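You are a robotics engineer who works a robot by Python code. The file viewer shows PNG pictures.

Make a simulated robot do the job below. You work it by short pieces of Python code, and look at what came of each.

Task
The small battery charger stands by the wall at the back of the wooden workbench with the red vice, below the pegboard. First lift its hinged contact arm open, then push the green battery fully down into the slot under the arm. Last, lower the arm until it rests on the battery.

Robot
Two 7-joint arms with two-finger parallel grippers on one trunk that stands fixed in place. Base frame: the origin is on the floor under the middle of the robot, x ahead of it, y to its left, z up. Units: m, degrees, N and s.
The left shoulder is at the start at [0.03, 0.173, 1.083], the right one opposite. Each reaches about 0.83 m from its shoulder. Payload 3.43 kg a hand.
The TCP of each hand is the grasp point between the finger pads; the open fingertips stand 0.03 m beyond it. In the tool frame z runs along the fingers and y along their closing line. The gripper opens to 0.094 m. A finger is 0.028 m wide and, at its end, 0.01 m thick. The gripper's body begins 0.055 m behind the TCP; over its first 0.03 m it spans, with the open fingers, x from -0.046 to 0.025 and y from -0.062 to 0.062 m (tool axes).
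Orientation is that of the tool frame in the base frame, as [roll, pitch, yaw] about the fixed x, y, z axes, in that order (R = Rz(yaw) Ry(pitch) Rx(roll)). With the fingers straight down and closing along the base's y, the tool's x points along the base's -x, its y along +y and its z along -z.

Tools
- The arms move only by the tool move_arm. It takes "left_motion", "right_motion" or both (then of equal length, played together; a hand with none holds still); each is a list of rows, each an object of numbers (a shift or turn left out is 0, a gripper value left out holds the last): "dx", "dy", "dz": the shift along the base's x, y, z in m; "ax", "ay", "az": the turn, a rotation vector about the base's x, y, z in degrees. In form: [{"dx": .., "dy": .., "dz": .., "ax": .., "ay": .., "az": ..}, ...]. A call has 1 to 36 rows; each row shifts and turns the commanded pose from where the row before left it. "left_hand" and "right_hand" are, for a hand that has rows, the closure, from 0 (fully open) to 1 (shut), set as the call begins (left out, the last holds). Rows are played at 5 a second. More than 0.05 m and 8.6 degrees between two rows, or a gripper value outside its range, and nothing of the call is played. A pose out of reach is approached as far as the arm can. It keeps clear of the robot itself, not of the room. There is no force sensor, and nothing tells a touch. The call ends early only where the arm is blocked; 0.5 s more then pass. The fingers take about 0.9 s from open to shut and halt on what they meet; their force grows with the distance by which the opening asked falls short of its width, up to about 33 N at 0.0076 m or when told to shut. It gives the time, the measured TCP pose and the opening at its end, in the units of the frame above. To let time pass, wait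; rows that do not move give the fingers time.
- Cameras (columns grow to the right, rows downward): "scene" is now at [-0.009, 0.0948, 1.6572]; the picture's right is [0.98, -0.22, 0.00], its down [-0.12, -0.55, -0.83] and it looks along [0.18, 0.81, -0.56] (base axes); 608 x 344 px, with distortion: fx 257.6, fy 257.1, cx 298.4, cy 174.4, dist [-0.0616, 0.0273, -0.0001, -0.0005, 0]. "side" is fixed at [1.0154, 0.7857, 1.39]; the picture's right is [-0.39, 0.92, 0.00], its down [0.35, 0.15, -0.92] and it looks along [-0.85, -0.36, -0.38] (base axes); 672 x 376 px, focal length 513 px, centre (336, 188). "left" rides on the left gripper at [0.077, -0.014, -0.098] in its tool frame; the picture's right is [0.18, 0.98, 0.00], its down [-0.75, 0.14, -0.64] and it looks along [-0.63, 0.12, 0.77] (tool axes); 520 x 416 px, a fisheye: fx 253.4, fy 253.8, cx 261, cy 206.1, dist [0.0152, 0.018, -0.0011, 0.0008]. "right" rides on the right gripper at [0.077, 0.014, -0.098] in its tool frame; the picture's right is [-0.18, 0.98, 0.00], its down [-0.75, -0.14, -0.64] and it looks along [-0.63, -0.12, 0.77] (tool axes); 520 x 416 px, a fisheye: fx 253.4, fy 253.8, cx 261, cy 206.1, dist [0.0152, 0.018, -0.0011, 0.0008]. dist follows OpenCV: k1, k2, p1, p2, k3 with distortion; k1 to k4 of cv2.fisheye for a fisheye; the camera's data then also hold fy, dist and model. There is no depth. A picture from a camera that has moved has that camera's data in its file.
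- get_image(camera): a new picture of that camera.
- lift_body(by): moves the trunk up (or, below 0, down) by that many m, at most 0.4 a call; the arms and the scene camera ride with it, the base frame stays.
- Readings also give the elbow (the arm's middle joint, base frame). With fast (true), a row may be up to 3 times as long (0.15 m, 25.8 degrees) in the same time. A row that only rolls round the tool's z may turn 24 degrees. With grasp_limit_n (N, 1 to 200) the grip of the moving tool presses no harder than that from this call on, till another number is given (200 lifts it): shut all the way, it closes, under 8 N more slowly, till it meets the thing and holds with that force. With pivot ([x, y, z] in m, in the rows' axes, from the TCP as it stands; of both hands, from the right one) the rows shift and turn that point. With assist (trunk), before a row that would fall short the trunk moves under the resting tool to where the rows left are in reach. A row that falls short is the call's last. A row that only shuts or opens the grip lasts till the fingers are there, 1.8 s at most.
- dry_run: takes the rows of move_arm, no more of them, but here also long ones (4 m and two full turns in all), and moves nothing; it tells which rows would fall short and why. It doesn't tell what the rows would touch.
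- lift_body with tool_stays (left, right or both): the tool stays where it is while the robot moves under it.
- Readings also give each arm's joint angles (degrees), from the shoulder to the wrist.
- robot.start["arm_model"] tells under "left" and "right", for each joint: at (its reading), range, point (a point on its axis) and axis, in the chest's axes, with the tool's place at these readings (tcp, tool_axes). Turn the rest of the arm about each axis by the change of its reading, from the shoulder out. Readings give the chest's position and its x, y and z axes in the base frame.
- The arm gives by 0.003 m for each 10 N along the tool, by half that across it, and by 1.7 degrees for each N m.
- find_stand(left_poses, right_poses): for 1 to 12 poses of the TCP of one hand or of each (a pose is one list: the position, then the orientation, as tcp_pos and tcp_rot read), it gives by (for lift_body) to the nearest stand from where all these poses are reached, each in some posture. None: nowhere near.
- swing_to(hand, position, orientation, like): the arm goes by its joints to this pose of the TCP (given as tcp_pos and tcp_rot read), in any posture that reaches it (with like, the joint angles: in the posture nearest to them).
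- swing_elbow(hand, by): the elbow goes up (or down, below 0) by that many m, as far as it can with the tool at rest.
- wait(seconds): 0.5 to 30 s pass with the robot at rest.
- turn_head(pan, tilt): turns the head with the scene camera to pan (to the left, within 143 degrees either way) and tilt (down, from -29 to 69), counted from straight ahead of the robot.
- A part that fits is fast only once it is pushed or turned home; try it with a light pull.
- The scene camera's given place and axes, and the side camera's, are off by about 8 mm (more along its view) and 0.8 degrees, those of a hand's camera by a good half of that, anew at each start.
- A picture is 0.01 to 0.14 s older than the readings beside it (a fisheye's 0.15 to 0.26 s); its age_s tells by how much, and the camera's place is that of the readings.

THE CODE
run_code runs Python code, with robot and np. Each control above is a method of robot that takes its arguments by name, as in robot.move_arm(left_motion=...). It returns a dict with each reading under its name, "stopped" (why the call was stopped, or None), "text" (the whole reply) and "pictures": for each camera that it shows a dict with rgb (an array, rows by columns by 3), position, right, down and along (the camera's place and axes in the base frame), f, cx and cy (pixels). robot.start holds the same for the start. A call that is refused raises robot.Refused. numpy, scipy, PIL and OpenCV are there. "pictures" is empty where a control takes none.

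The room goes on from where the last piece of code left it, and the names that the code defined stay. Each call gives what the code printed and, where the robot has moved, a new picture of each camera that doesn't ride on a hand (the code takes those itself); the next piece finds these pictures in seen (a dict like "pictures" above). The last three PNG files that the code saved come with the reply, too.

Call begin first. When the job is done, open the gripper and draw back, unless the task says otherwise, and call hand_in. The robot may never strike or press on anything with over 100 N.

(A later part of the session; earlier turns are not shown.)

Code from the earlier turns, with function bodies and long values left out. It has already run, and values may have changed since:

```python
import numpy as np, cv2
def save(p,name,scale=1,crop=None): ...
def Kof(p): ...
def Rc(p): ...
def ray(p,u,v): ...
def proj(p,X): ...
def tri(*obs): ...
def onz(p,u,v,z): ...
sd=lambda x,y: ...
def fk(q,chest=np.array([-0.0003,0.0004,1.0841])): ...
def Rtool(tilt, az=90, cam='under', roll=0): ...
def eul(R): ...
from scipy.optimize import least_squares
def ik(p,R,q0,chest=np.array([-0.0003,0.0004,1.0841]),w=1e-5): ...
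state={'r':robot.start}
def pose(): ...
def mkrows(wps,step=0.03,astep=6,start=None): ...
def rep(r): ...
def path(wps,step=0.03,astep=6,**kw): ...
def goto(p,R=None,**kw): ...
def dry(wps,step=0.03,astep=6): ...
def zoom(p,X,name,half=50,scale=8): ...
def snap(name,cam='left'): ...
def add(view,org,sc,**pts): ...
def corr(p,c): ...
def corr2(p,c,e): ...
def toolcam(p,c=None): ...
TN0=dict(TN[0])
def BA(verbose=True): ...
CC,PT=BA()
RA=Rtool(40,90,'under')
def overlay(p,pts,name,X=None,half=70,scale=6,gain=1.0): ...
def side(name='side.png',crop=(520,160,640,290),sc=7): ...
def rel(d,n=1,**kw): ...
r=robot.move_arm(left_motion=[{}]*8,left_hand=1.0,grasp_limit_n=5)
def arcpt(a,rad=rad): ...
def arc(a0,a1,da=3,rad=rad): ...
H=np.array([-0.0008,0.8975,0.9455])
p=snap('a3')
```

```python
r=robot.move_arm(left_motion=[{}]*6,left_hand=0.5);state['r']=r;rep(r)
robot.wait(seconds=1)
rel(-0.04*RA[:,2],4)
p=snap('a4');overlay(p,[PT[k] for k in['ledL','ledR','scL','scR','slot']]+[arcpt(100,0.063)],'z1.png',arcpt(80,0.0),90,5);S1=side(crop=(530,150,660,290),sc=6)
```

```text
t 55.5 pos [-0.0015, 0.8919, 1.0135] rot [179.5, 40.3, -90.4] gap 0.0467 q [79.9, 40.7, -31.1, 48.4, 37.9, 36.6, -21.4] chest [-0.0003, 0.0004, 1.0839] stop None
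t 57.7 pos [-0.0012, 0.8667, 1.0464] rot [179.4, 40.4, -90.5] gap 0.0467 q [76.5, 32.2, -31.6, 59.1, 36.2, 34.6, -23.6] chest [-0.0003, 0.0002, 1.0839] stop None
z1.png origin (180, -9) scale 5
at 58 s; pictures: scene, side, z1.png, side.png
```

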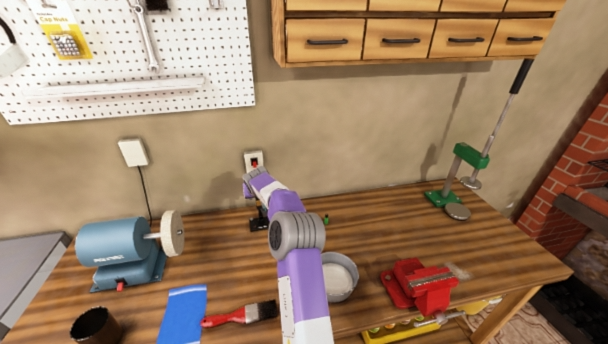

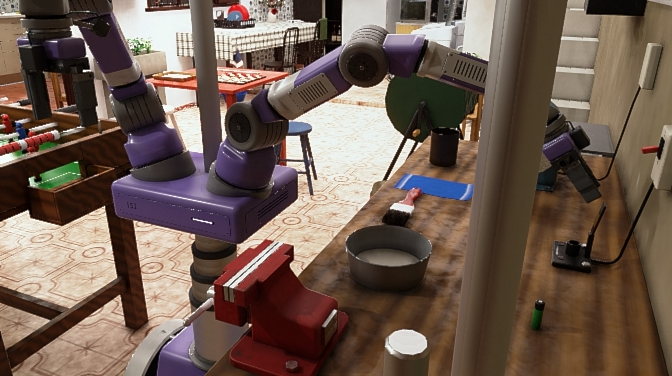

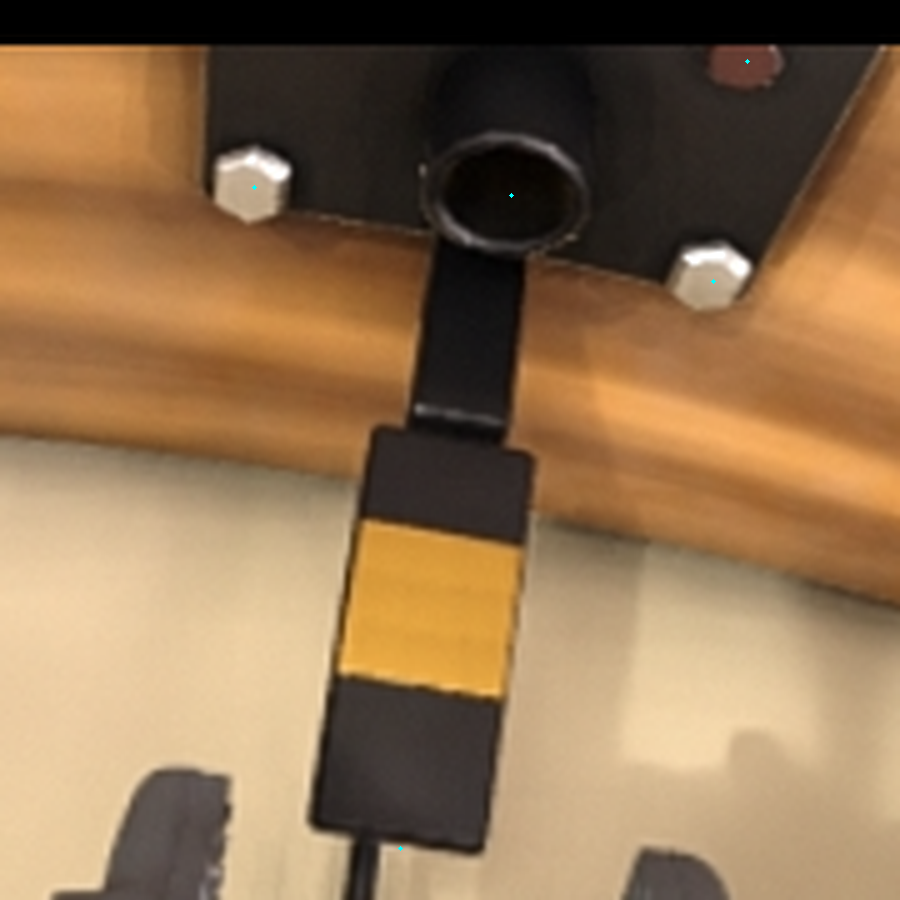

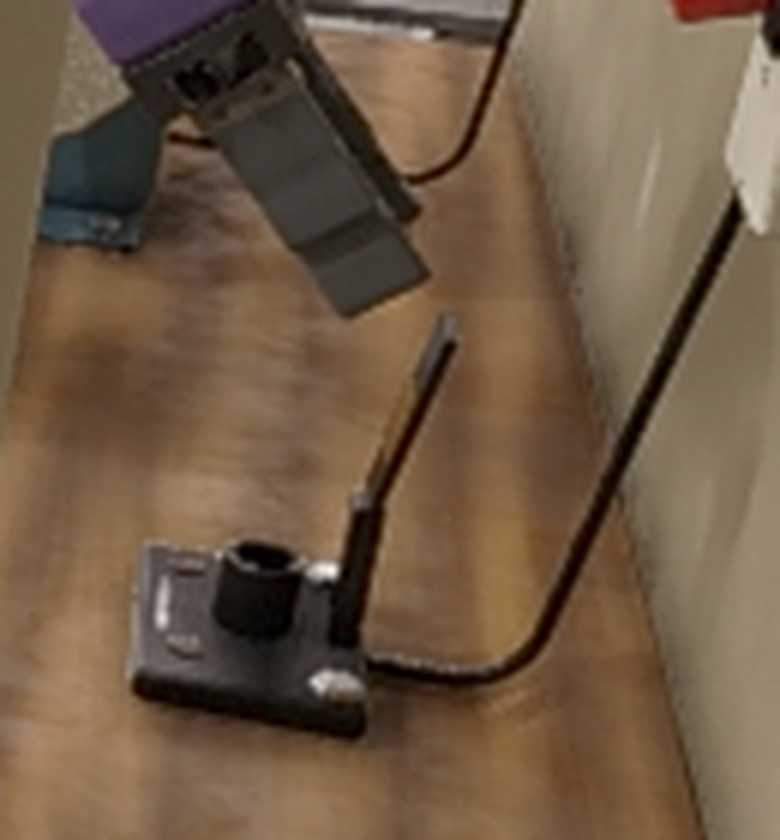

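```python
add('a0',(171,87),5,ledL=(704,152),ledR=(270,73),scL=(673,301),scR=(204,223))
add('a1',(176,65),5,ledL=(706,97),scL=(675,270),scR=(212,188),slot=(461,252))
add('a4',(180,-9),5,scL=(710,279),scR=(251,187),slot=(507,192))
RB=Rtool(30,75,'under')
def tcp_for(top,R,depth=0.0145,fwd=0.003):
    h=R[:,2].copy();h[2]=0;h/=np.linalg.norm(h)
    return np.array(top)+[0,0,-depth]+fwd*h-0.03*R[:,2]
TB=tcp_for(PT['green'],RB);print(TB)
path([([0.03,0.82,1.06],RA),([0.22,0.78,1.04],RB),(TB-0.045*RB[:,2],RB)],step=0.025,astep=4)
p=snap('g3');overlay(p,[PT['green'],PT['green']-[0,0,0.05]],'z1.png',PT['green'],70,6);S1=side(crop=(490,200,620,345),sc=6)
```

```text
[0.25959383 0.80804815 0.9416166 ]
t 61.4 pos [0.2536, 0.7854, 0.9795] rot [-179.9, 29.9, -105.0] gap 0.0467 q [44.8, 35.8, -38.8, 67.4, 21.9, 34.3, -7.0] chest [-0.0003, 0.0003, 1.0845] stop None
z1.png origin (191, 87) scale 6
at 62 s; pictures: scene, side, z1.png, side.png
```

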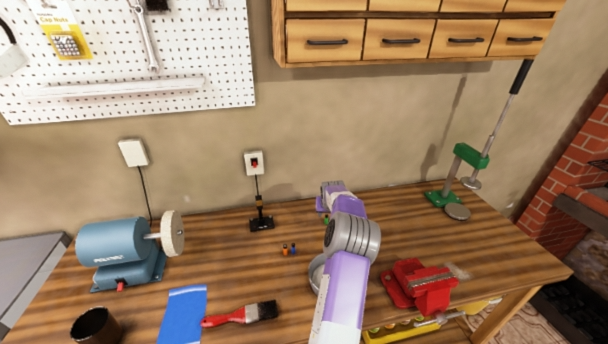

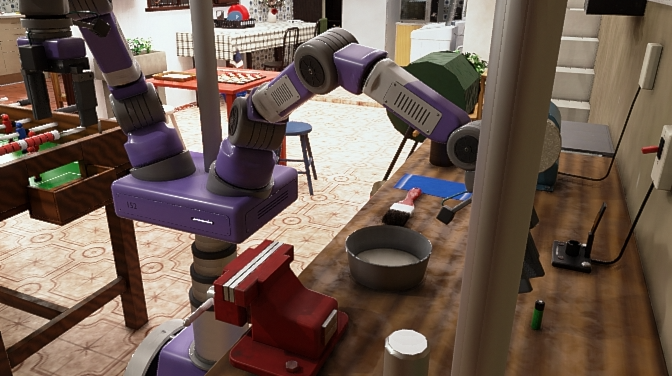

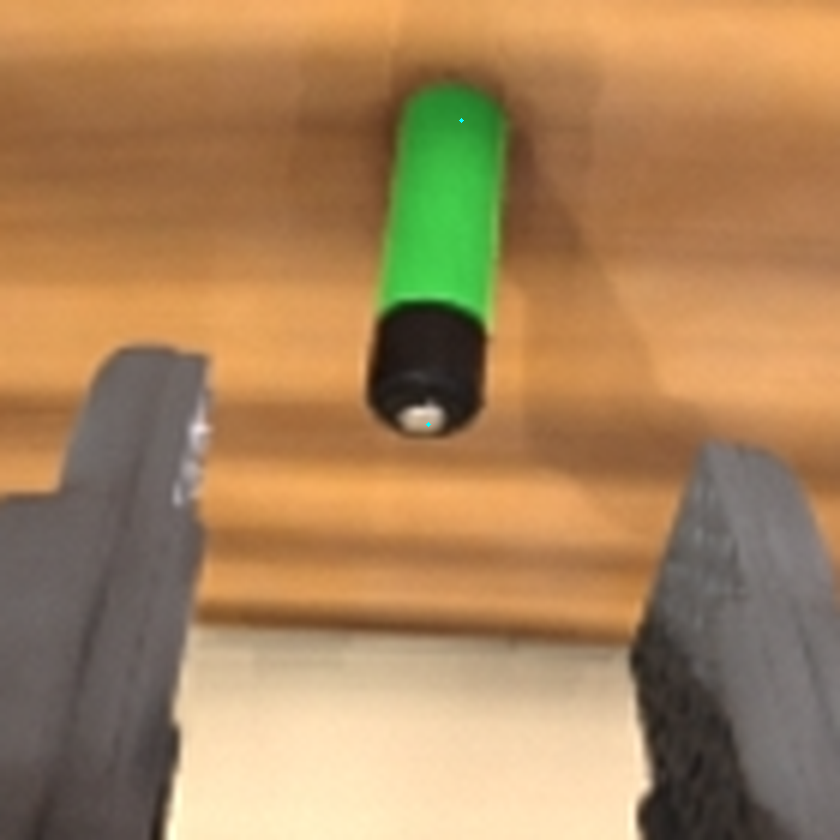

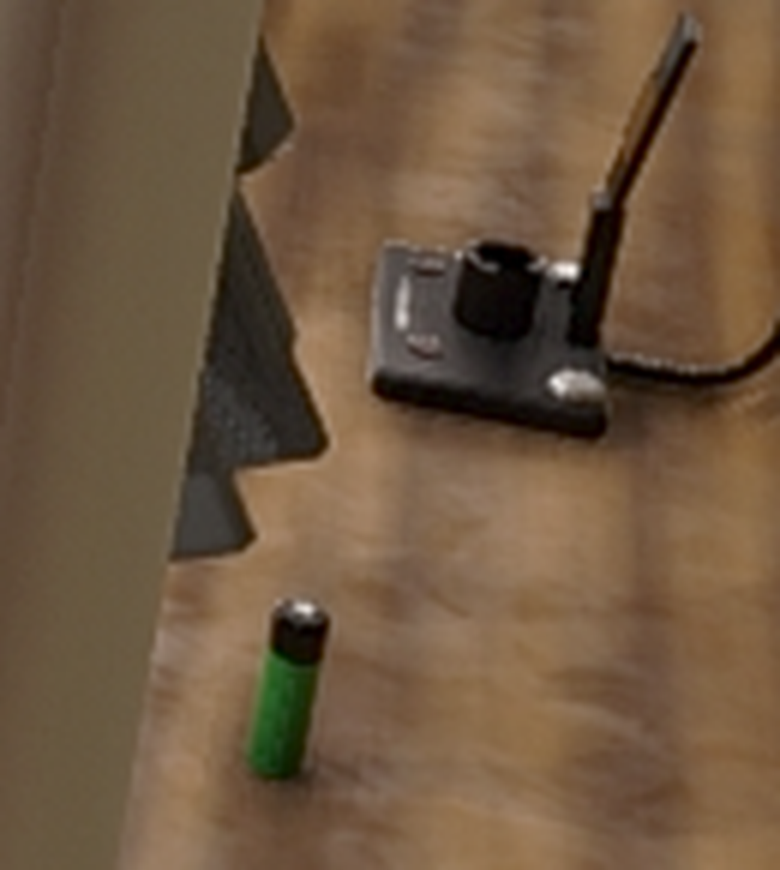

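```python
add('g3',(191,87),6,green=(421,419))
CC,PT=BA()
TB=tcp_for(PT['green'],RB);print(TB)
goto(TB,RB,step=0.008)
p=snap('g4');rep(state['r']);overlay(p,[PT['green'],PT['green']-[0,0,0.05]],'z1.png',PT['green'],70,6);S1=side(crop=(490,200,620,345),sc=6)
```

```text
cam [-0.0022 -0.001  -0.0035] [0.14 0.33 0.01] sd [0.0005 0.0008 0.0009] [0.16 0.13 0.12] rms 0.3 [0.0132 0.0286]
blue [0.0999 0.699  0.9284] [0.0009 0.0008 0.0014]
dia [-0.0168  0.8428  0.8927] [0.0004 0.0008 0.0011]
green [0.2633 0.8201 0.9293] [0.0006 0.001  0.0013]
hL [-0.0129  0.898   0.9484] [0.0004 0.0009 0.001 ]
hR [0.0116 0.8985 0.9483] [0.0004 0.0009 0.001 ]
ledL [-0.0308  0.8493  0.8941] [0.0004 0.0008 0.001 ]
ledR [0.0291 0.8488 0.8944] [0.0004 0.0008 0.0011]
orange [0.0684 0.6992 0.93  ] [0.0011 0.0008 0.0015]
scL [-0.041   0.8942  0.8961] [0.0004 0.0009 0.0011]
scR [0.0392 0.8945 0.8957] [0.0004 0.0009 0.0011]
slot [-9.000e-04  8.693e-01  9.161e-01] [0.0004 0.0008 0.001 ]
sw [3.0000e-04 9.4520e-01 1.1189e+00] [0.0011 0.0019 0.0012]
tipL [-0.013   0.8345  0.9475] [0.0004 0.0008 0.001 ]
tipR [0.0114 0.8352 0.9478] [0.0003 0.0008 0.001 ]
a0 [ 0.2  0.6 -0. ] [-0.    0.01 -0.04]
a1 [ 0.1 -0.3 -0.8] [-0.04  0.02 -0.01]
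a4 [-0.3  0.1  0.2] [ 0.01  0.03 -0.  ]
f0 [ 0.4 -0.1 -0.3] [-0.02 -0.11  0.02]
g1 [-0.  -0.3  0. ] [-0.01  0.01  0.06]
g2 [-0.1  0.  -0.1] [0.   0.01 0.  ]
g3 [-0.3  0.1  0.1] [0.01 0.01 0.01]
v0 [ 0.1  0.1 -0. ] [-0.   -0.04  0.08]
v1 [ 0.4  0.1 -0.2] [-0.01  0.06 -0.22]
v2 [-1.6  0.8  1. ] [ 0.1  -0.02 -0.01]
v3 [-0.2 -0.7  0.2] [-0.06 -0.    0.  ]
v4 [ 0.4 -0.3  0. ] [ 0.01 -0.01  0.02]
[0.26016541 0.80853882 0.94078521]
t 63.5 pos [0.2611, 0.811, 0.9399] rot [-179.9, 29.6, -104.9] gap 0.0467 q [50.5, 44.1, -35.9, 57.5, 24.4, 35.5, -6.8] chest [-0.0003, 0.0004, 1.0845] stop None
t 64.0 pos [0.261, 0.8108, 0.9399] rot [-180.0, 29.8, -105.0] gap 0.0467 q [50.4, 44.0, -35.9, 57.6, 24.4, 35.4, -6.9] chest [-0.0003, 0.0004, 1.0845] stop None
z1.png origin (194, 122) scale 6
at 64 s; pictures: scene, side, z1.png, side.png
```

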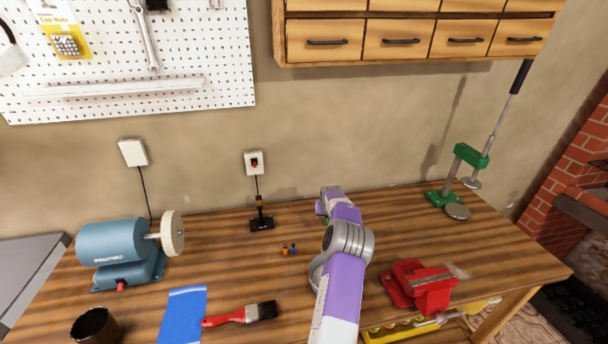

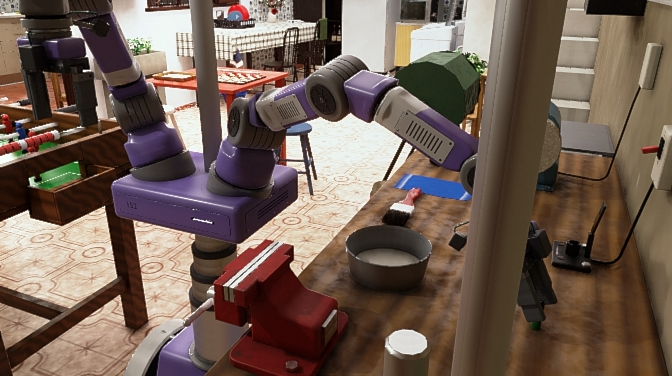

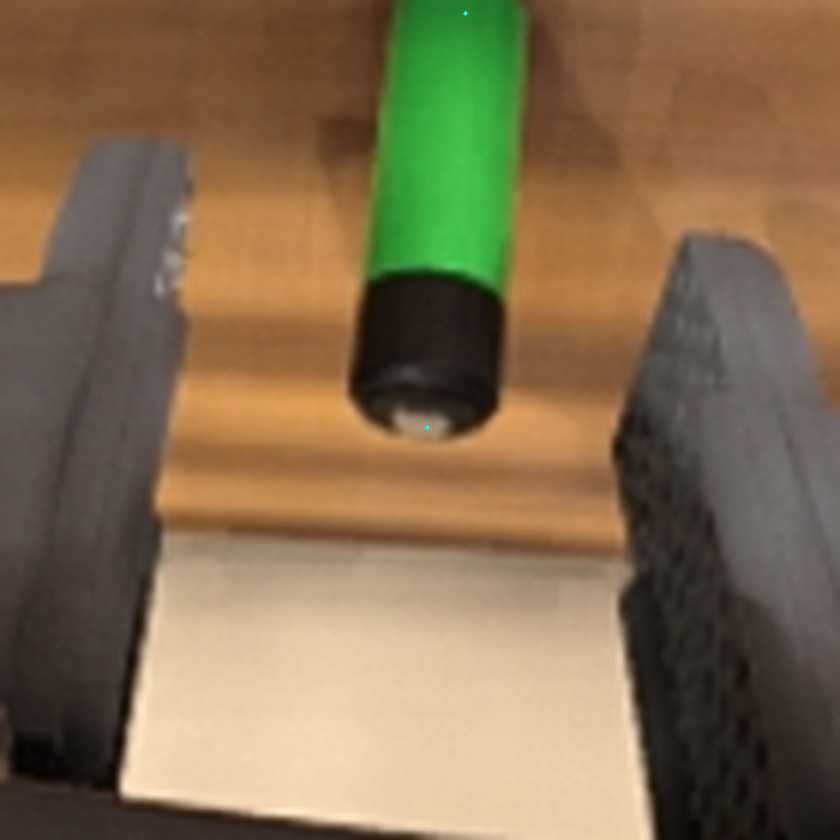

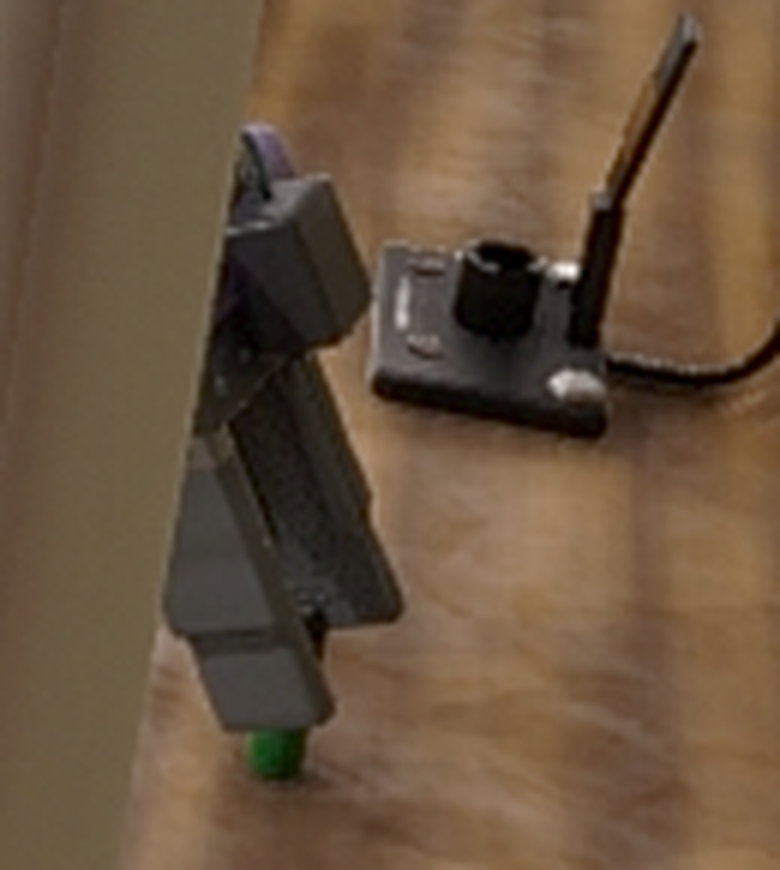

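```python
def intool(p,u,v,X):
    # point on pixel ray nearest X, in the tool frame
    pc=corr(p,CC);o,d=ray(pc,u,v);s=(X-o)@d
    tc=corr(TN0,CC);o2,d2=ray(tc,u,v);return o2+s*d2
gt=intool(p,194+421.5/6-.5,122+424.5/6-.5,PT['green']);print('top in tool',gt.round(4),'plan',(RB.T@(PT['green']-TB)).round(4))
h=RB[:,2].copy();h[2]=0;h/=np.linalg.norm(h)
rel(-0.0018*h+gt[1]*RB[:,1]+[0,0,0.0005])
r=robot.move_arm(left_motion=[{}]*8,left_hand=1.0,grasp_limit_n=6);state['r']=r;rep(r)
r=robot.move_arm(left_motion=[{}]*5,left_hand=1.0,grasp_limit_n=28);state['r']=r;rep(r)
p=snap('g5');overlay(p,[PT['green'],PT['green']-[0,0,0.05]],'z1.png',PT['green']-[0,0,0.02],70,6);S1=side(crop=(490,200,620,345),sc=6)
```

```text
top in tool [-0.0041  0.0011  0.0144] plan [-0.0047 -0.      0.0159]
t 64.4 pos [0.2599, 0.8078, 0.9401] rot [-179.9, 29.7, -105.1] gap 0.0467 q [50.2, 43.5, -35.9, 58.7, 24.4, 34.9, -7.2] chest [-0.0004, 0.0003, 1.0845] stop None
t 69.0 pos [0.2597, 0.8079, 0.9405] rot [-179.9, 30.1, -105.2] gap 0.0133 q [50.1, 43.2, -35.7, 59.5, 24.3, 34.0, -7.5] chest [-0.0003, 0.0004, 1.0845] stop None
t 70.1 pos [0.2597, 0.8079, 0.9405] rot [-179.9, 30.1, -105.2] gap 0.0129 q [50.1, 43.2, -35.7, 59.5, 24.3, 34.0, -7.5] chest [-0.0003, 0.0004, 1.0845] stop None
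z1.png origin (195, 91) scale 6
at 71 s; pictures: scene, side, z1.png, side.png
```

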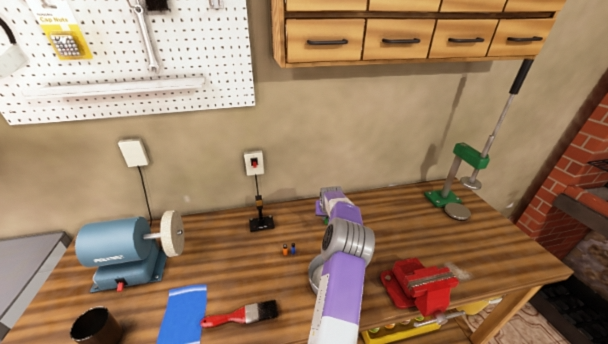

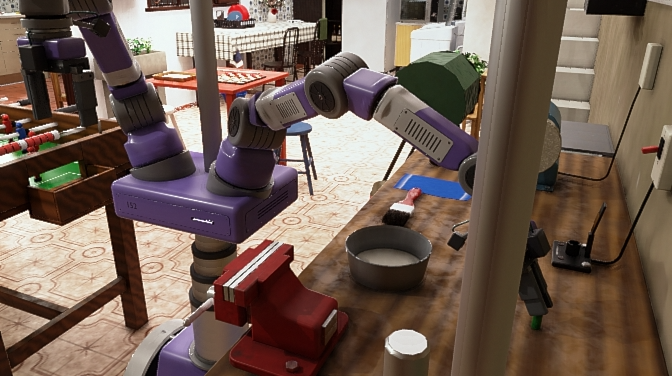

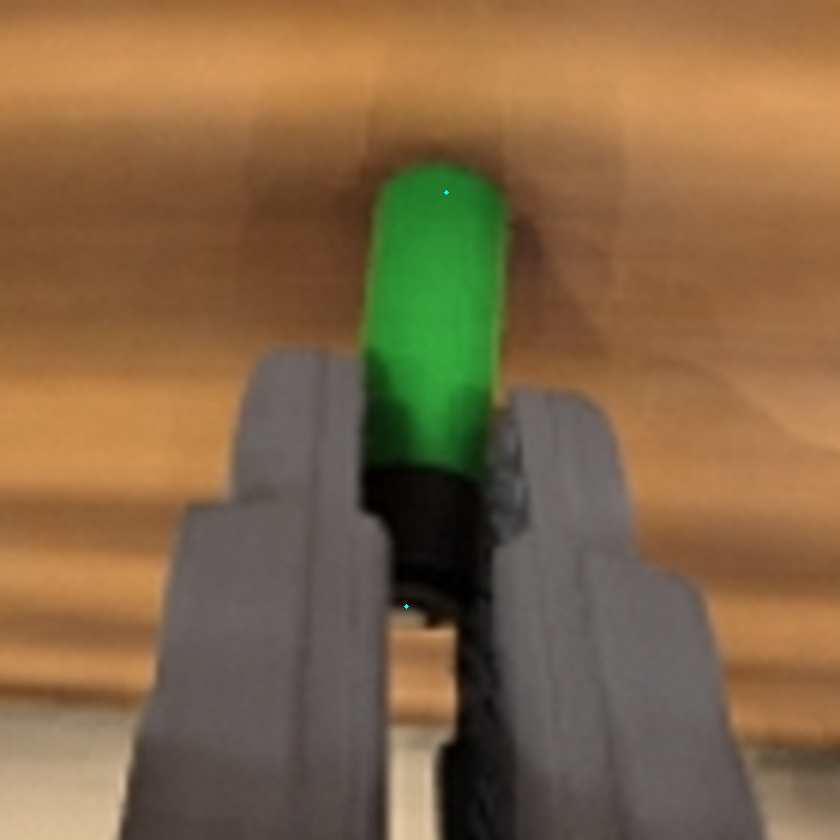

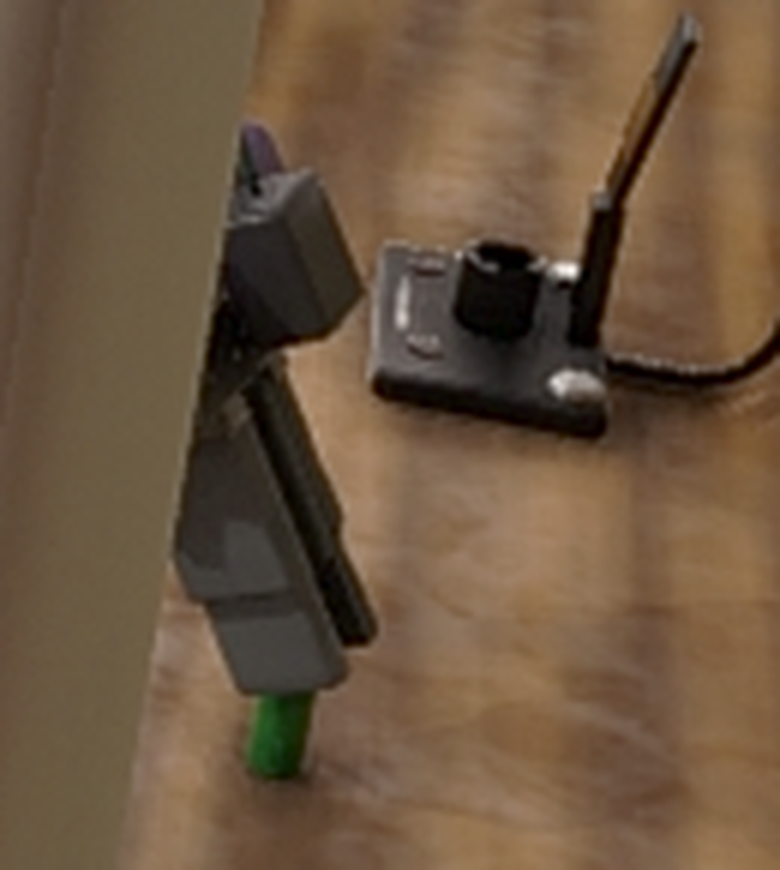

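```python
t,R=pose()
BT=R.T@(PT['green']-t);BT[1]=0
BAX=R.T@np.array([0,0,-1.]);BAX[1]=0
BB=BT+0.05*BAX;print(BT,BB)
RS=Rtool(30,90,'under')
rel([0,0,0.08],6)
hov=PT['slot']+[0,0,0.015]-RS@BB;print(hov)
path([([0.06,0.82,1.02],RS),(hov+[0,-0.015,0.015],RS)],step=0.02,astep=3)
goto(hov,RS,step=0.005)
p=snap('s0');rep(state['r'])
def circ(c,r,n=16):a=np.linspace(0,2*np.pi,n,endpoint=False);return list(np.array(c)+r*np.stack([np.cos(a),np.sin(a),0*a],1))
t,R=pose()
overlay(p,[PT[k] for k in['ledL','ledR','scL','scR','slot']]+circ(PT['slot'],0.011)+circ(t+R@BB,0.007),'z1.png',PT['slot']+[0,0,0.01],70,7,gain=1.5);S1=side(crop=(535,195,615,280),sc=10)
```

```text
[-0.00540598  0.          0.0160747 ] [0.01966956 0.         0.0593322 ]
t 72.2 pos [0.2591, 0.8079, 1.0218] rot [-179.9, 30.1, -105.2] gap 0.0129 q [47.8, 37.6, -38.7, 54.8, 20.9, 44.1, -4.6] chest [-0.0003, 0.0004, 1.0845] stop None
[-8.78164493e-04  8.56711715e-01  9.92335847e-01]
t 75.6 pos [-0.0016, 0.8414, 1.0049] rot [-179.7, 30.1, -89.4] gap 0.0129 q [75.4, 34.8, -34.7, 59.0, 35.6, 43.1, -21.4] chest [-0.0002, 0.0003, 1.0841] stop None
t 76.9 pos [0.0, 0.8574, 0.9925] rot [179.8, 29.8, -90.1] gap 0.0129 q [77.6, 39.7, -34.4, 51.6, 36.0, 45.8, -19.6] chest [-0.0004, 0.0003, 1.0841] stop None
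t 77.4 pos [0.0011, 0.8578, 0.9917] rot [179.8, 29.8, -90.1] gap 0.0129 q [77.7, 39.7, -34.4, 51.6, 36.0, 45.7, -19.7] chest [-0.0003, 0.0004, 1.0841] stop None
z1.png origin (200, 47) scale 7
at 77 s; pictures: scene, side, z1.png, side.png
```

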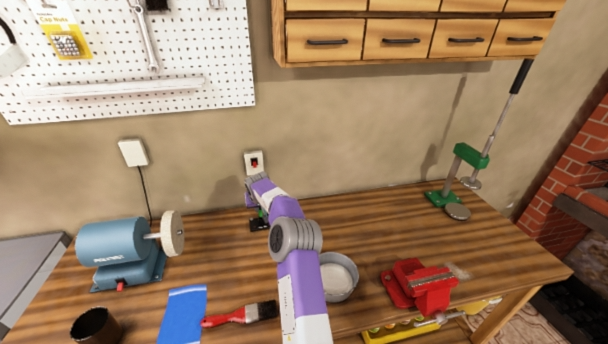

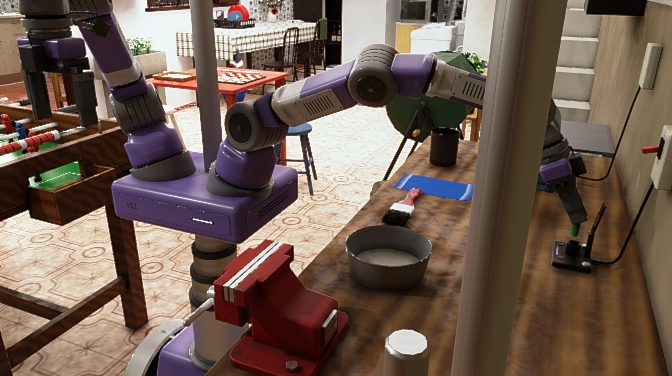

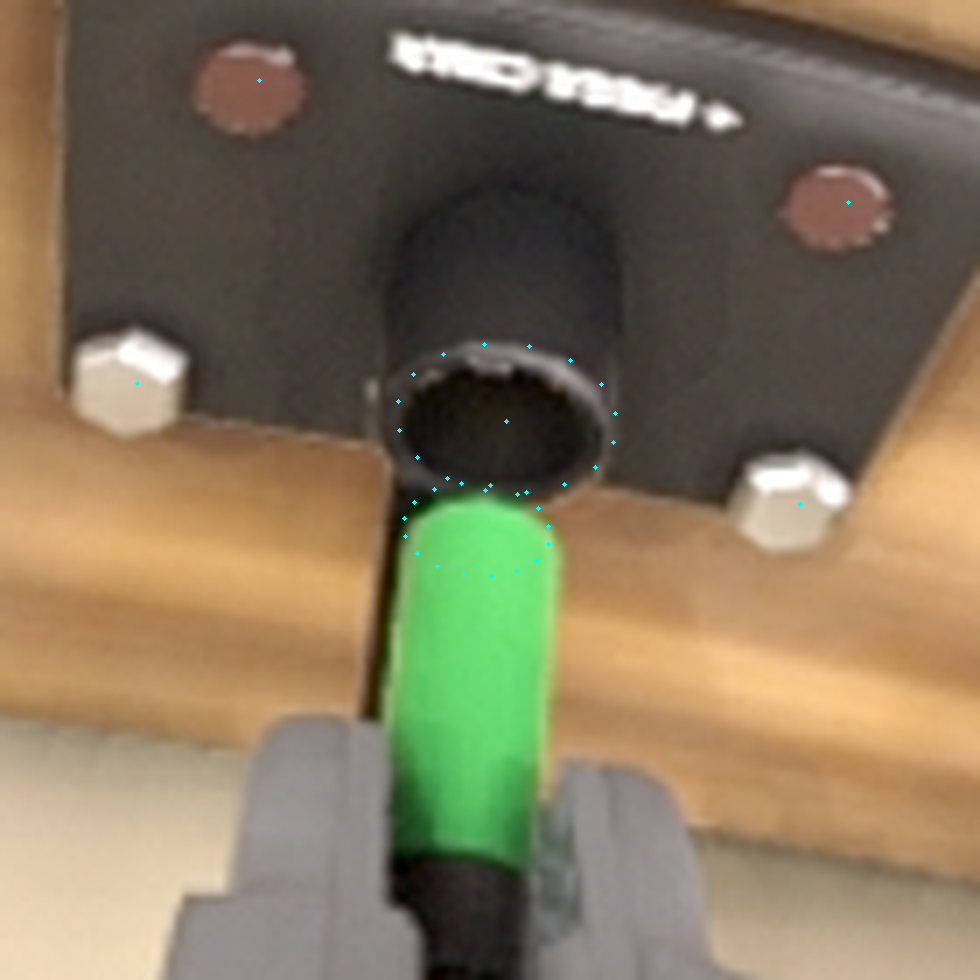

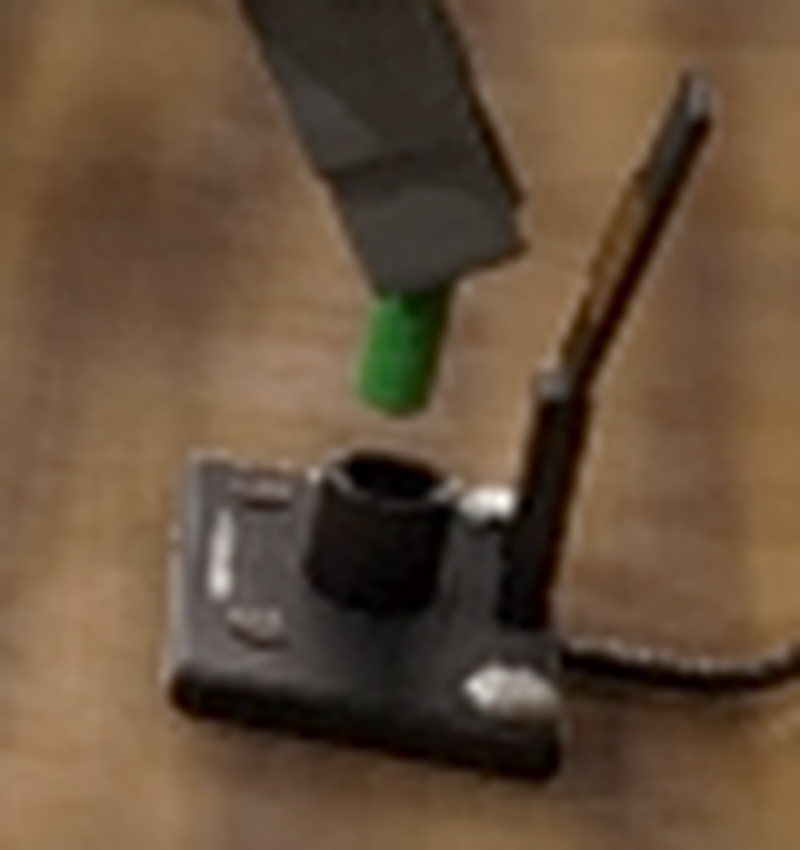

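```python
def pix(org,sc,x,y):return np.array([org[0]+(x+.5)/sc-.5,org[1]+(y+.5)/sc-.5])
def pnp(p,org,sc,**pts):
    def f(e):
        q=corr2(p,CC,e)
        return np.r_[np.concatenate([(proj(q,PT[k])[0]-pix(org,sc,*xy))/0.3 for k,xy in pts.items()]),e[:3]/0.001,e[3:]/0.002]
    s=least_squares(f,np.zeros(6),x_scale=0.001);print('e',s.x[:3].round(4),np.degrees(s.x[3:]).round(2),'res',(f(s.x)[:-6]*.3).round(1))
    return corr2(p,CC,s.x)
q=pnp(p,(200,47),7,ledL=(837,208),ledR=(250,88),scL=(790,510),scR=(128,390),slot=(497,424))
# green silhouette in hand cam
def greenmask(rgb):
    a=rgb.astype(float);return a[...,1]-np.maximum(a[...,0],a[...,2])
gm=greenmask(p['rgb'])
np.set_printoptions(linewidth=200,suppress=True)
for v in range(116,170,4):
    row=gm[v,245:290];w=np.clip((row+15)/45,0,1);xs=np.arange(245,290)
    if w.sum()>2:print(v,round((w*xs).sum()/w.sum(),2),round(w.sum(),2))
# side camera
sp=lambda X:(proj(S1,np.array(X))-[535,195]+.5)*10-.5
for k in['slot','scL','scR','ledL','ledR']:print(k,sp(PT[k]).round(0))
for d in np.eye(3):print(d,(sp(PT['slot']+d*0.001)-sp(PT['slot'])).round(2))
gs=greenmask(S1['rgb'])
print(gs[222:239,568:584].astype(int))
```

```text
e [-0.0008 -0.0008 -0.0002] [-0.06  0.03  0.01] res [ 0.  -0.  -0.  -0.1  0.1 -0.2  0.2 -0.2 -0.2  0.4]
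116 267.8 8.36
120 266.91 19.16
124 267.95 23.07
128 267.73 24.02
132 267.42 24.0
136 266.81 24.09
140 266.39 24.24
144 266.15 24.6
148 265.77 24.73
152 264.74 25.56
156 264.71 24.47
160 266.36 26.0
164 267.15 27.18
168 267.77 25.4
slot [[411. 390.]]
scL [[524. 415.]]
scR [[536. 599.]]
ledL [[284. 405.]]
ledR [[278. 535.]]
[1. 0. 0.] [[0.03 2.17]]
[0. 1. 0.] [[5.5  0.92]]
[0. 0. 1.] [[ 0.91 -4.49]]
[[-32 -30 -25 -15  -7  -3  -3  -3  -4  -4  -3  -3  -6 -12 -18 -22]
 [-32 -31 -27 -16  -7   0   1   1  -1  -1  -1  -2  -9 -17 -23 -27]
 [-32 -31 -27 -16   0  11  14  10   6   4   3  -2 -12 -20 -26 -28]
 [-31 -30 -26 -11  12  28  29  20  12   8   4  -3 -15 -22 -26 -28]
 [-32 -30 -24  -5  23  40  39  28  18  12   5  -5 -18 -25 -28 -29]
 [-32 -29 -21  -1  28  44  42  32  22  13   4  -9 -20 -27 -29 -31]
 [-32 -29 -18   6  32  44  43  34  24  14   3 -11 -22 -28 -30 -31]
 [-32 -28 -13  13  38  47  43  34  24  13   0 -14 -23 -27 -29 -31]
 [-30 -25  -8  20  43  48  42  33  23  12  -2 -16 -24 -27 -28 -30]
 [-29 -21  -2  27  47  48  42  32  22  10  -4 -18 -25 -27 -28 -29]
 [-28 -20   2  31  47  48  40  30  20   8  -7 -19 -26 -27 -28 -29]
 [-28 -19   3  30  45  46  39  28  17   4 -10 -21 -26 -27 -28 -29]
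 [-29 -21  -4  19  34  37  32  23  12  -1 -15 -23 -26 -27 -28 -30]
 [-30 -25 -16  -1  11  17  16  11   3  -8 -19 -24 -26 -29 -29 -30]
 [-30 -29 -25 -19 -13  -9  -6  -7 -11 -17 -22 -25 -26 -29 -31 -31]
 [-30 -29 -29 -27 -24 -23 -21 -21 -22 -24 -25 -26 -26 -28 -31 -32]
 [-29 -29 -29 -27 -27 -26 -26 -26 -26 -26 -27 -27 -28 -29 -32 -34]]
at 77 s; pictures: none, as the robot has not moved
```

```python
SOFF=np.array([-2.25,8.95])
def sproj(X):return proj(S1,np.array(X))+SOFF
def side_center(Sp,rows,c0=564,c1=586):
    gs=greenmask(Sp['rgb']);out=[]
    for v in rows:
        r=gs[v,c0:c1];i=np.argmax(r);bgL=np.min(r[max(i-6,0):i]);bgR=-27
        thL=(bgL+r[i])/2
        j=i
        while r[j]>thL:j-=1
        l=j+(thL-r[j])/(r[j+1]-r[j])
        j=i;thR=-7
        while r[j]>thR:j+=1
        rr=j-(thR-r[j])/(r[j-1]-r[j])
        out.append((c0+(l+rr)/2,v,rr-l))
    return np.array(out)
HC=np.array([(267.73,128),(267.42,132),(266.81,136),(266.39,140),(266.15,144),(265.77,148)])
def solve_axis(q,sc):
    zs=np.linspace(0.90,0.98,81)
    def f(x):
        X=np.stack([x[0]+0*zs,x[1]+0*zs,zs],1);a=proj(q,X);b=sproj(X)
        return np.r_[np.interp(HC[:,1],a[:,1],a[:,0])-HC[:,0],np.interp(sc[:,1],b[::-1,1],b[::-1,0])-sc[:,0]]
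    s=least_squares(f,PT['slot'][:2],x_scale=0.001);print('axis-slot mm',((s.x-PT['slot'][:2])*1000).round(2),'res',f(s.x).round(2));return s.x
sc=side_center(S1,range(226,234));print(sc.round(2))
ax=solve_axis(q,sc)
for z in [0.930,0.932,0.934,0.936]:
    c=np.array(circ([*ax,z],0.0065,32));print(z,proj(q,c)[:,1].min().round(1),sproj(c)[:,1].max().round(1))
print('obs',117.5,235.6)
print(S1['rgb'][238:258,563:584].mean(2).astype(int))
```

```text
[[575.24 226.     7.83]
 [575.04 227.     7.62]
 [574.85 228.     7.74]
 [574.63 229.     7.73]
 [574.46 230.     7.79]
 [574.29 231.     7.85]
 [574.11 232.     7.78]
 [573.99 233.     7.6 ]]
axis-slot mm [ 0.89 -2.52] res [-0.06 -0.13  0.09  0.13 -0.01 -0.02  0.04  0.04  0.03  0.04  0.01 -0.01 -0.04 -0.11]
0.93 113.4 237.7
0.932 115.7 236.8
0.934 118.0 235.9
0.936 120.4 235.0
obs 117.5 235.6
[[ 91  89  87  82  75  69  64  70  76  73  72  72  72  69  73  74  73  73  71  74  79]
 [ 87  84  84  77  73  71  70  76  73  72  79  78  72  68  68  67  66  70  72  76  80]
 [ 82  82  81  77  84  90  68  26  19  22  25  38  50  60  73  72  71  75  80  80  84]
 [104  86  82  86  77  47  16   0   0   0   1   2   8  14  26  53  69  69  71  79  89]
 [ 56  56  70 133  55  64  30   0   0   0   0   0   0   0   2  17  43  74  67  74  86]
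 [ 70  49  49  64  16  25  54  11   0   1   1   0   1   1   0  11  55 109  78  81 111]
 [ 75  49  50  44  12   8  20  22  17   5   4   2   0   0   7  49  73  60  89 152 204]
 [ 23  44  55  38  12   8   7   8   7   7  13  14  13  10  11  11  14  33 118 146 186]
 [ 50  46  49  26  10   8   9   7   6   4   5   3   3   1   1   0   0  11  48  86  94]
 [ 44  44  48  19   9   8   7   7   6   6   3   4   2   3   3   0   2  20  22  28  18]
 [ 43  46  47  14   7   8   7   6   5   5   4   3   2   3   1   0   3  27  25  15  14]
 [ 49  47  39  11   6   6   7   5   5   3   4   4   1   2   1   0   7  25  29  24  24]
 [ 50  50  26   7   6   6   6   6   5   3   2   2   2   2   1   1  13  26  27  23  25]
 [ 48  50  16   5   6   5   5   4   3   3   2   2   2   1   0   0  20  26  26  25  28]
 [ 42  45  20   4   4   5   5   3   2   2   2   2   1   0   0   2  25  20  23  25  27]
 [ 46  41  31   5   3   5   4   3   2   1   0   0   0   0   0   3  22  17  23  23  26]
 [ 44  44  30  20   6   3   3   0   2   2   1   0   0   0   0   4  16  14  22  19  24]
 [ 45  42  35  26  24  10   3   0   0   1   0   0   0   0   1  10  13  13  22  21  23]
 [ 46  41  37  27  21  18  12  12   7   1   1   2   3   4  12  17  12  22  24  20  23]
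 [ 52  40  35  29  23  18  15  12   9   6   7   8   7  13  16  20  16  24  26  25  25]]
at 77 s; pictures: none, as the robot has not moved
```

```python
SOFF=np.array([-2.15,8.95])
rel([-0.0009,0.0026,-0.014],5)
p=snap('s1');rep(state['r'])
overlay(p,[PT[k] for k in['ledL','ledR','scL','scR','slot']],'z1.png',PT['slot']+[0,0,0.005],70,7,gain=1.5);S1=side(crop=(535,195,615,280),sc=10)
print(side_center(S1,range(232,240)).round(2))
```

```text
t 78.9 pos [0.0005, 0.8593, 0.9793] rot [179.9, 29.8, -90.1] gap 0.0129 q [78.2, 41.0, -33.7, 51.6, 36.6, 44.4, -20.2] chest [-0.0003, 0.0003, 1.0841] stop None
t 79.4 pos [0.0003, 0.8594, 0.9791] rot [179.8, 29.8, -90.1] gap 0.0129 q [78.2, 41.0, -33.7, 51.6, 36.6, 44.4, -20.2] chest [-0.0003, 0.0004, 1.0841] stop None
z1.png origin (195, 56) scale 7
[[575.12 232.     7.6 ]
 [574.92 233.     7.65]
 [574.67 234.     7.74]
 [574.44 235.     7.74]
 [574.3  236.     7.74]
 [574.09 237.     7.67]
 [573.86 238.     7.5 ]
 [573.61 239.     7.49]]
at 79 s; pictures: scene, side, z1.png, side.png
```

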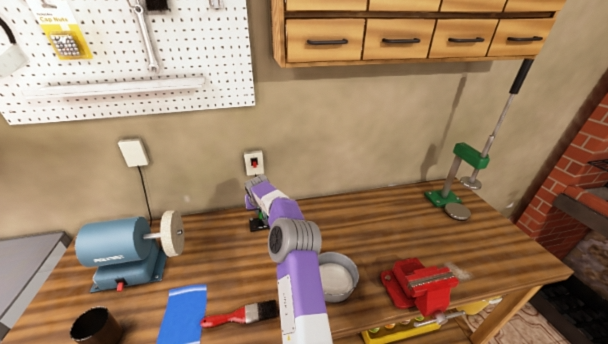

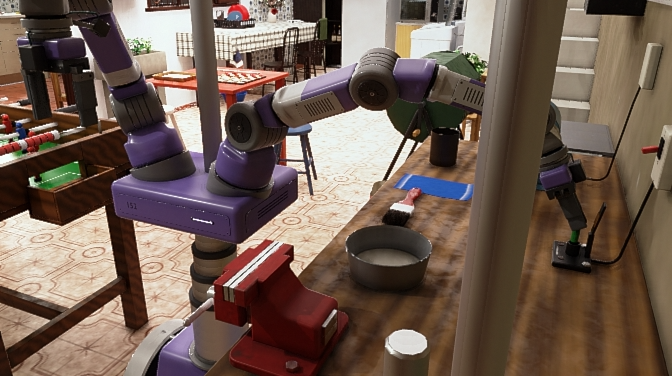

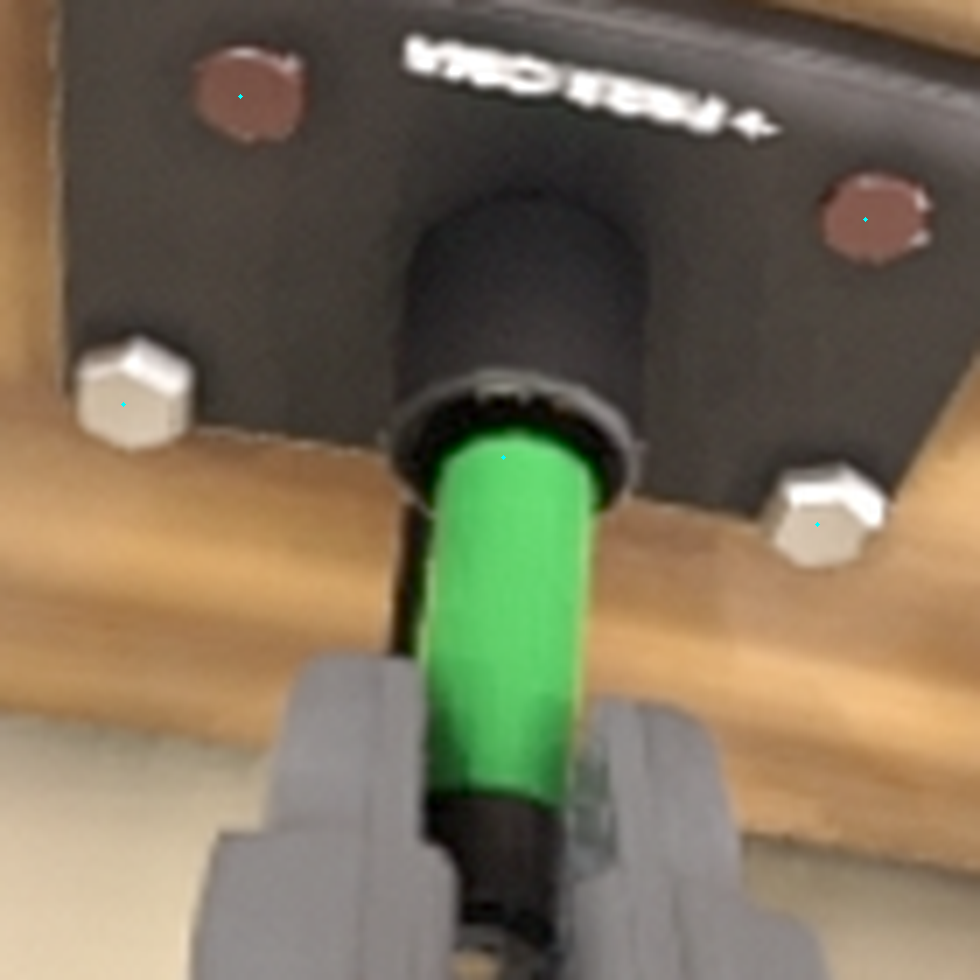

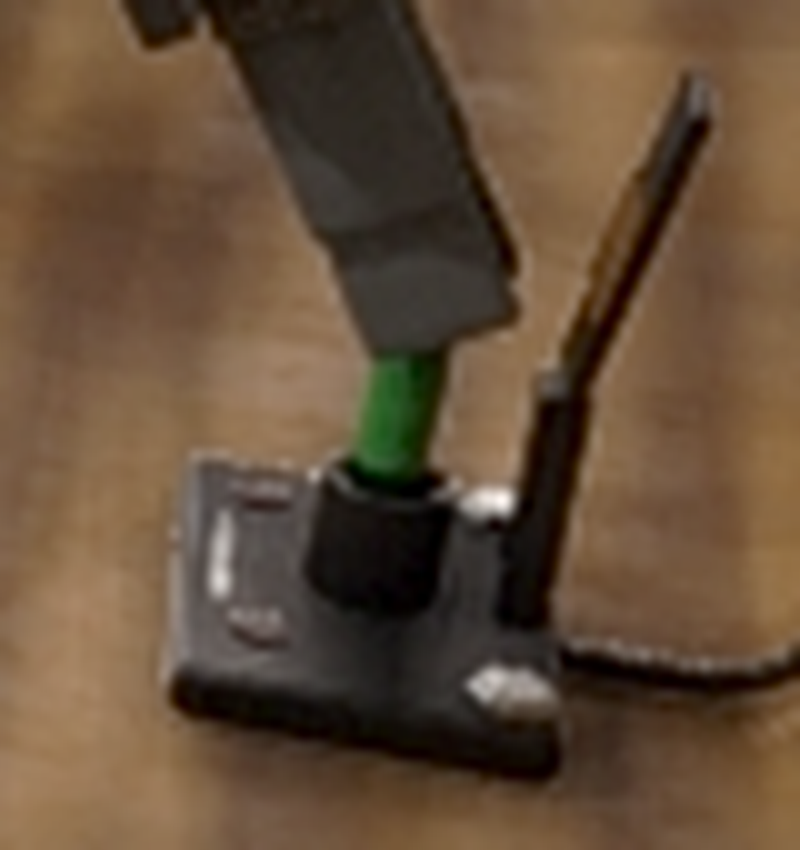

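```python
q=pnp(p,(195,56),7,ledL=(876,218),ledR=(251,94),scL=(822,526),scR=(132,404),slot=(513,456))
ax=solve_axis(q,side_center(S1,range(232,239)))
off=PT['slot'][:2]-ax
rel([off[0],off[1],0],1)
rel([0,0,-0.012],6)
p=snap('s2');rep(state['r'])
overlay(p,[PT[k] for k in['ledL','ledR','scL','scR','slot']],'z1.png',PT['slot']+[0,0,0.005],70,7,gain=1.5);S1=side(crop=(535,195,615,280),sc=10)
print(side_center(S1,range(237,242)).round(2))
```

```text
e [0.0009 0.0002 0.0001] [-0.03 -0.02  0.04] res [-0.2  0.2 -0.1  0.1  0.4 -0.2 -0.1 -0.2 -0.   0. ]
axis-slot mm [-0.21 -0.83] res [-0.08 -0.15  0.09  0.13 -0.    0.   -0.03 -0.04  0.02  0.05 -0.01 -0.    0.02]
t 79.9 pos [-0.0004, 0.8602, 0.9793] rot [179.8, 29.8, -90.1] gap 0.0129 q [78.3, 41.3, -33.7, 51.0, 36.5, 44.7, -20.0] chest [-0.0003, 0.0005, 1.0841] stop None
t 81.3 pos [-0.0, 0.8606, 0.9668] rot [179.9, 29.8, -90.1] gap 0.0129 q [78.5, 42.0, -33.2, 51.8, 37.0, 43.2, -20.6] chest [-0.0003, 0.0005, 1.0841] stop None
t 81.8 pos [-0.0001, 0.8607, 0.9666] rot [179.9, 29.8, -90.1] gap 0.0129 q [78.5, 42.0, -33.2, 51.7, 37.0, 43.2, -20.6] chest [-0.0003, 0.0005, 1.0841] stop None
z1.png origin (195, 68) scale 7
[[574.68 237.     7.47]
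 [574.52 238.     7.52]
 [574.32 239.     7.67]
 [574.   240.     8.  ]
 [573.87 241.     8.42]]
at 82 s; pictures: scene, side, z1.png, side.png
```

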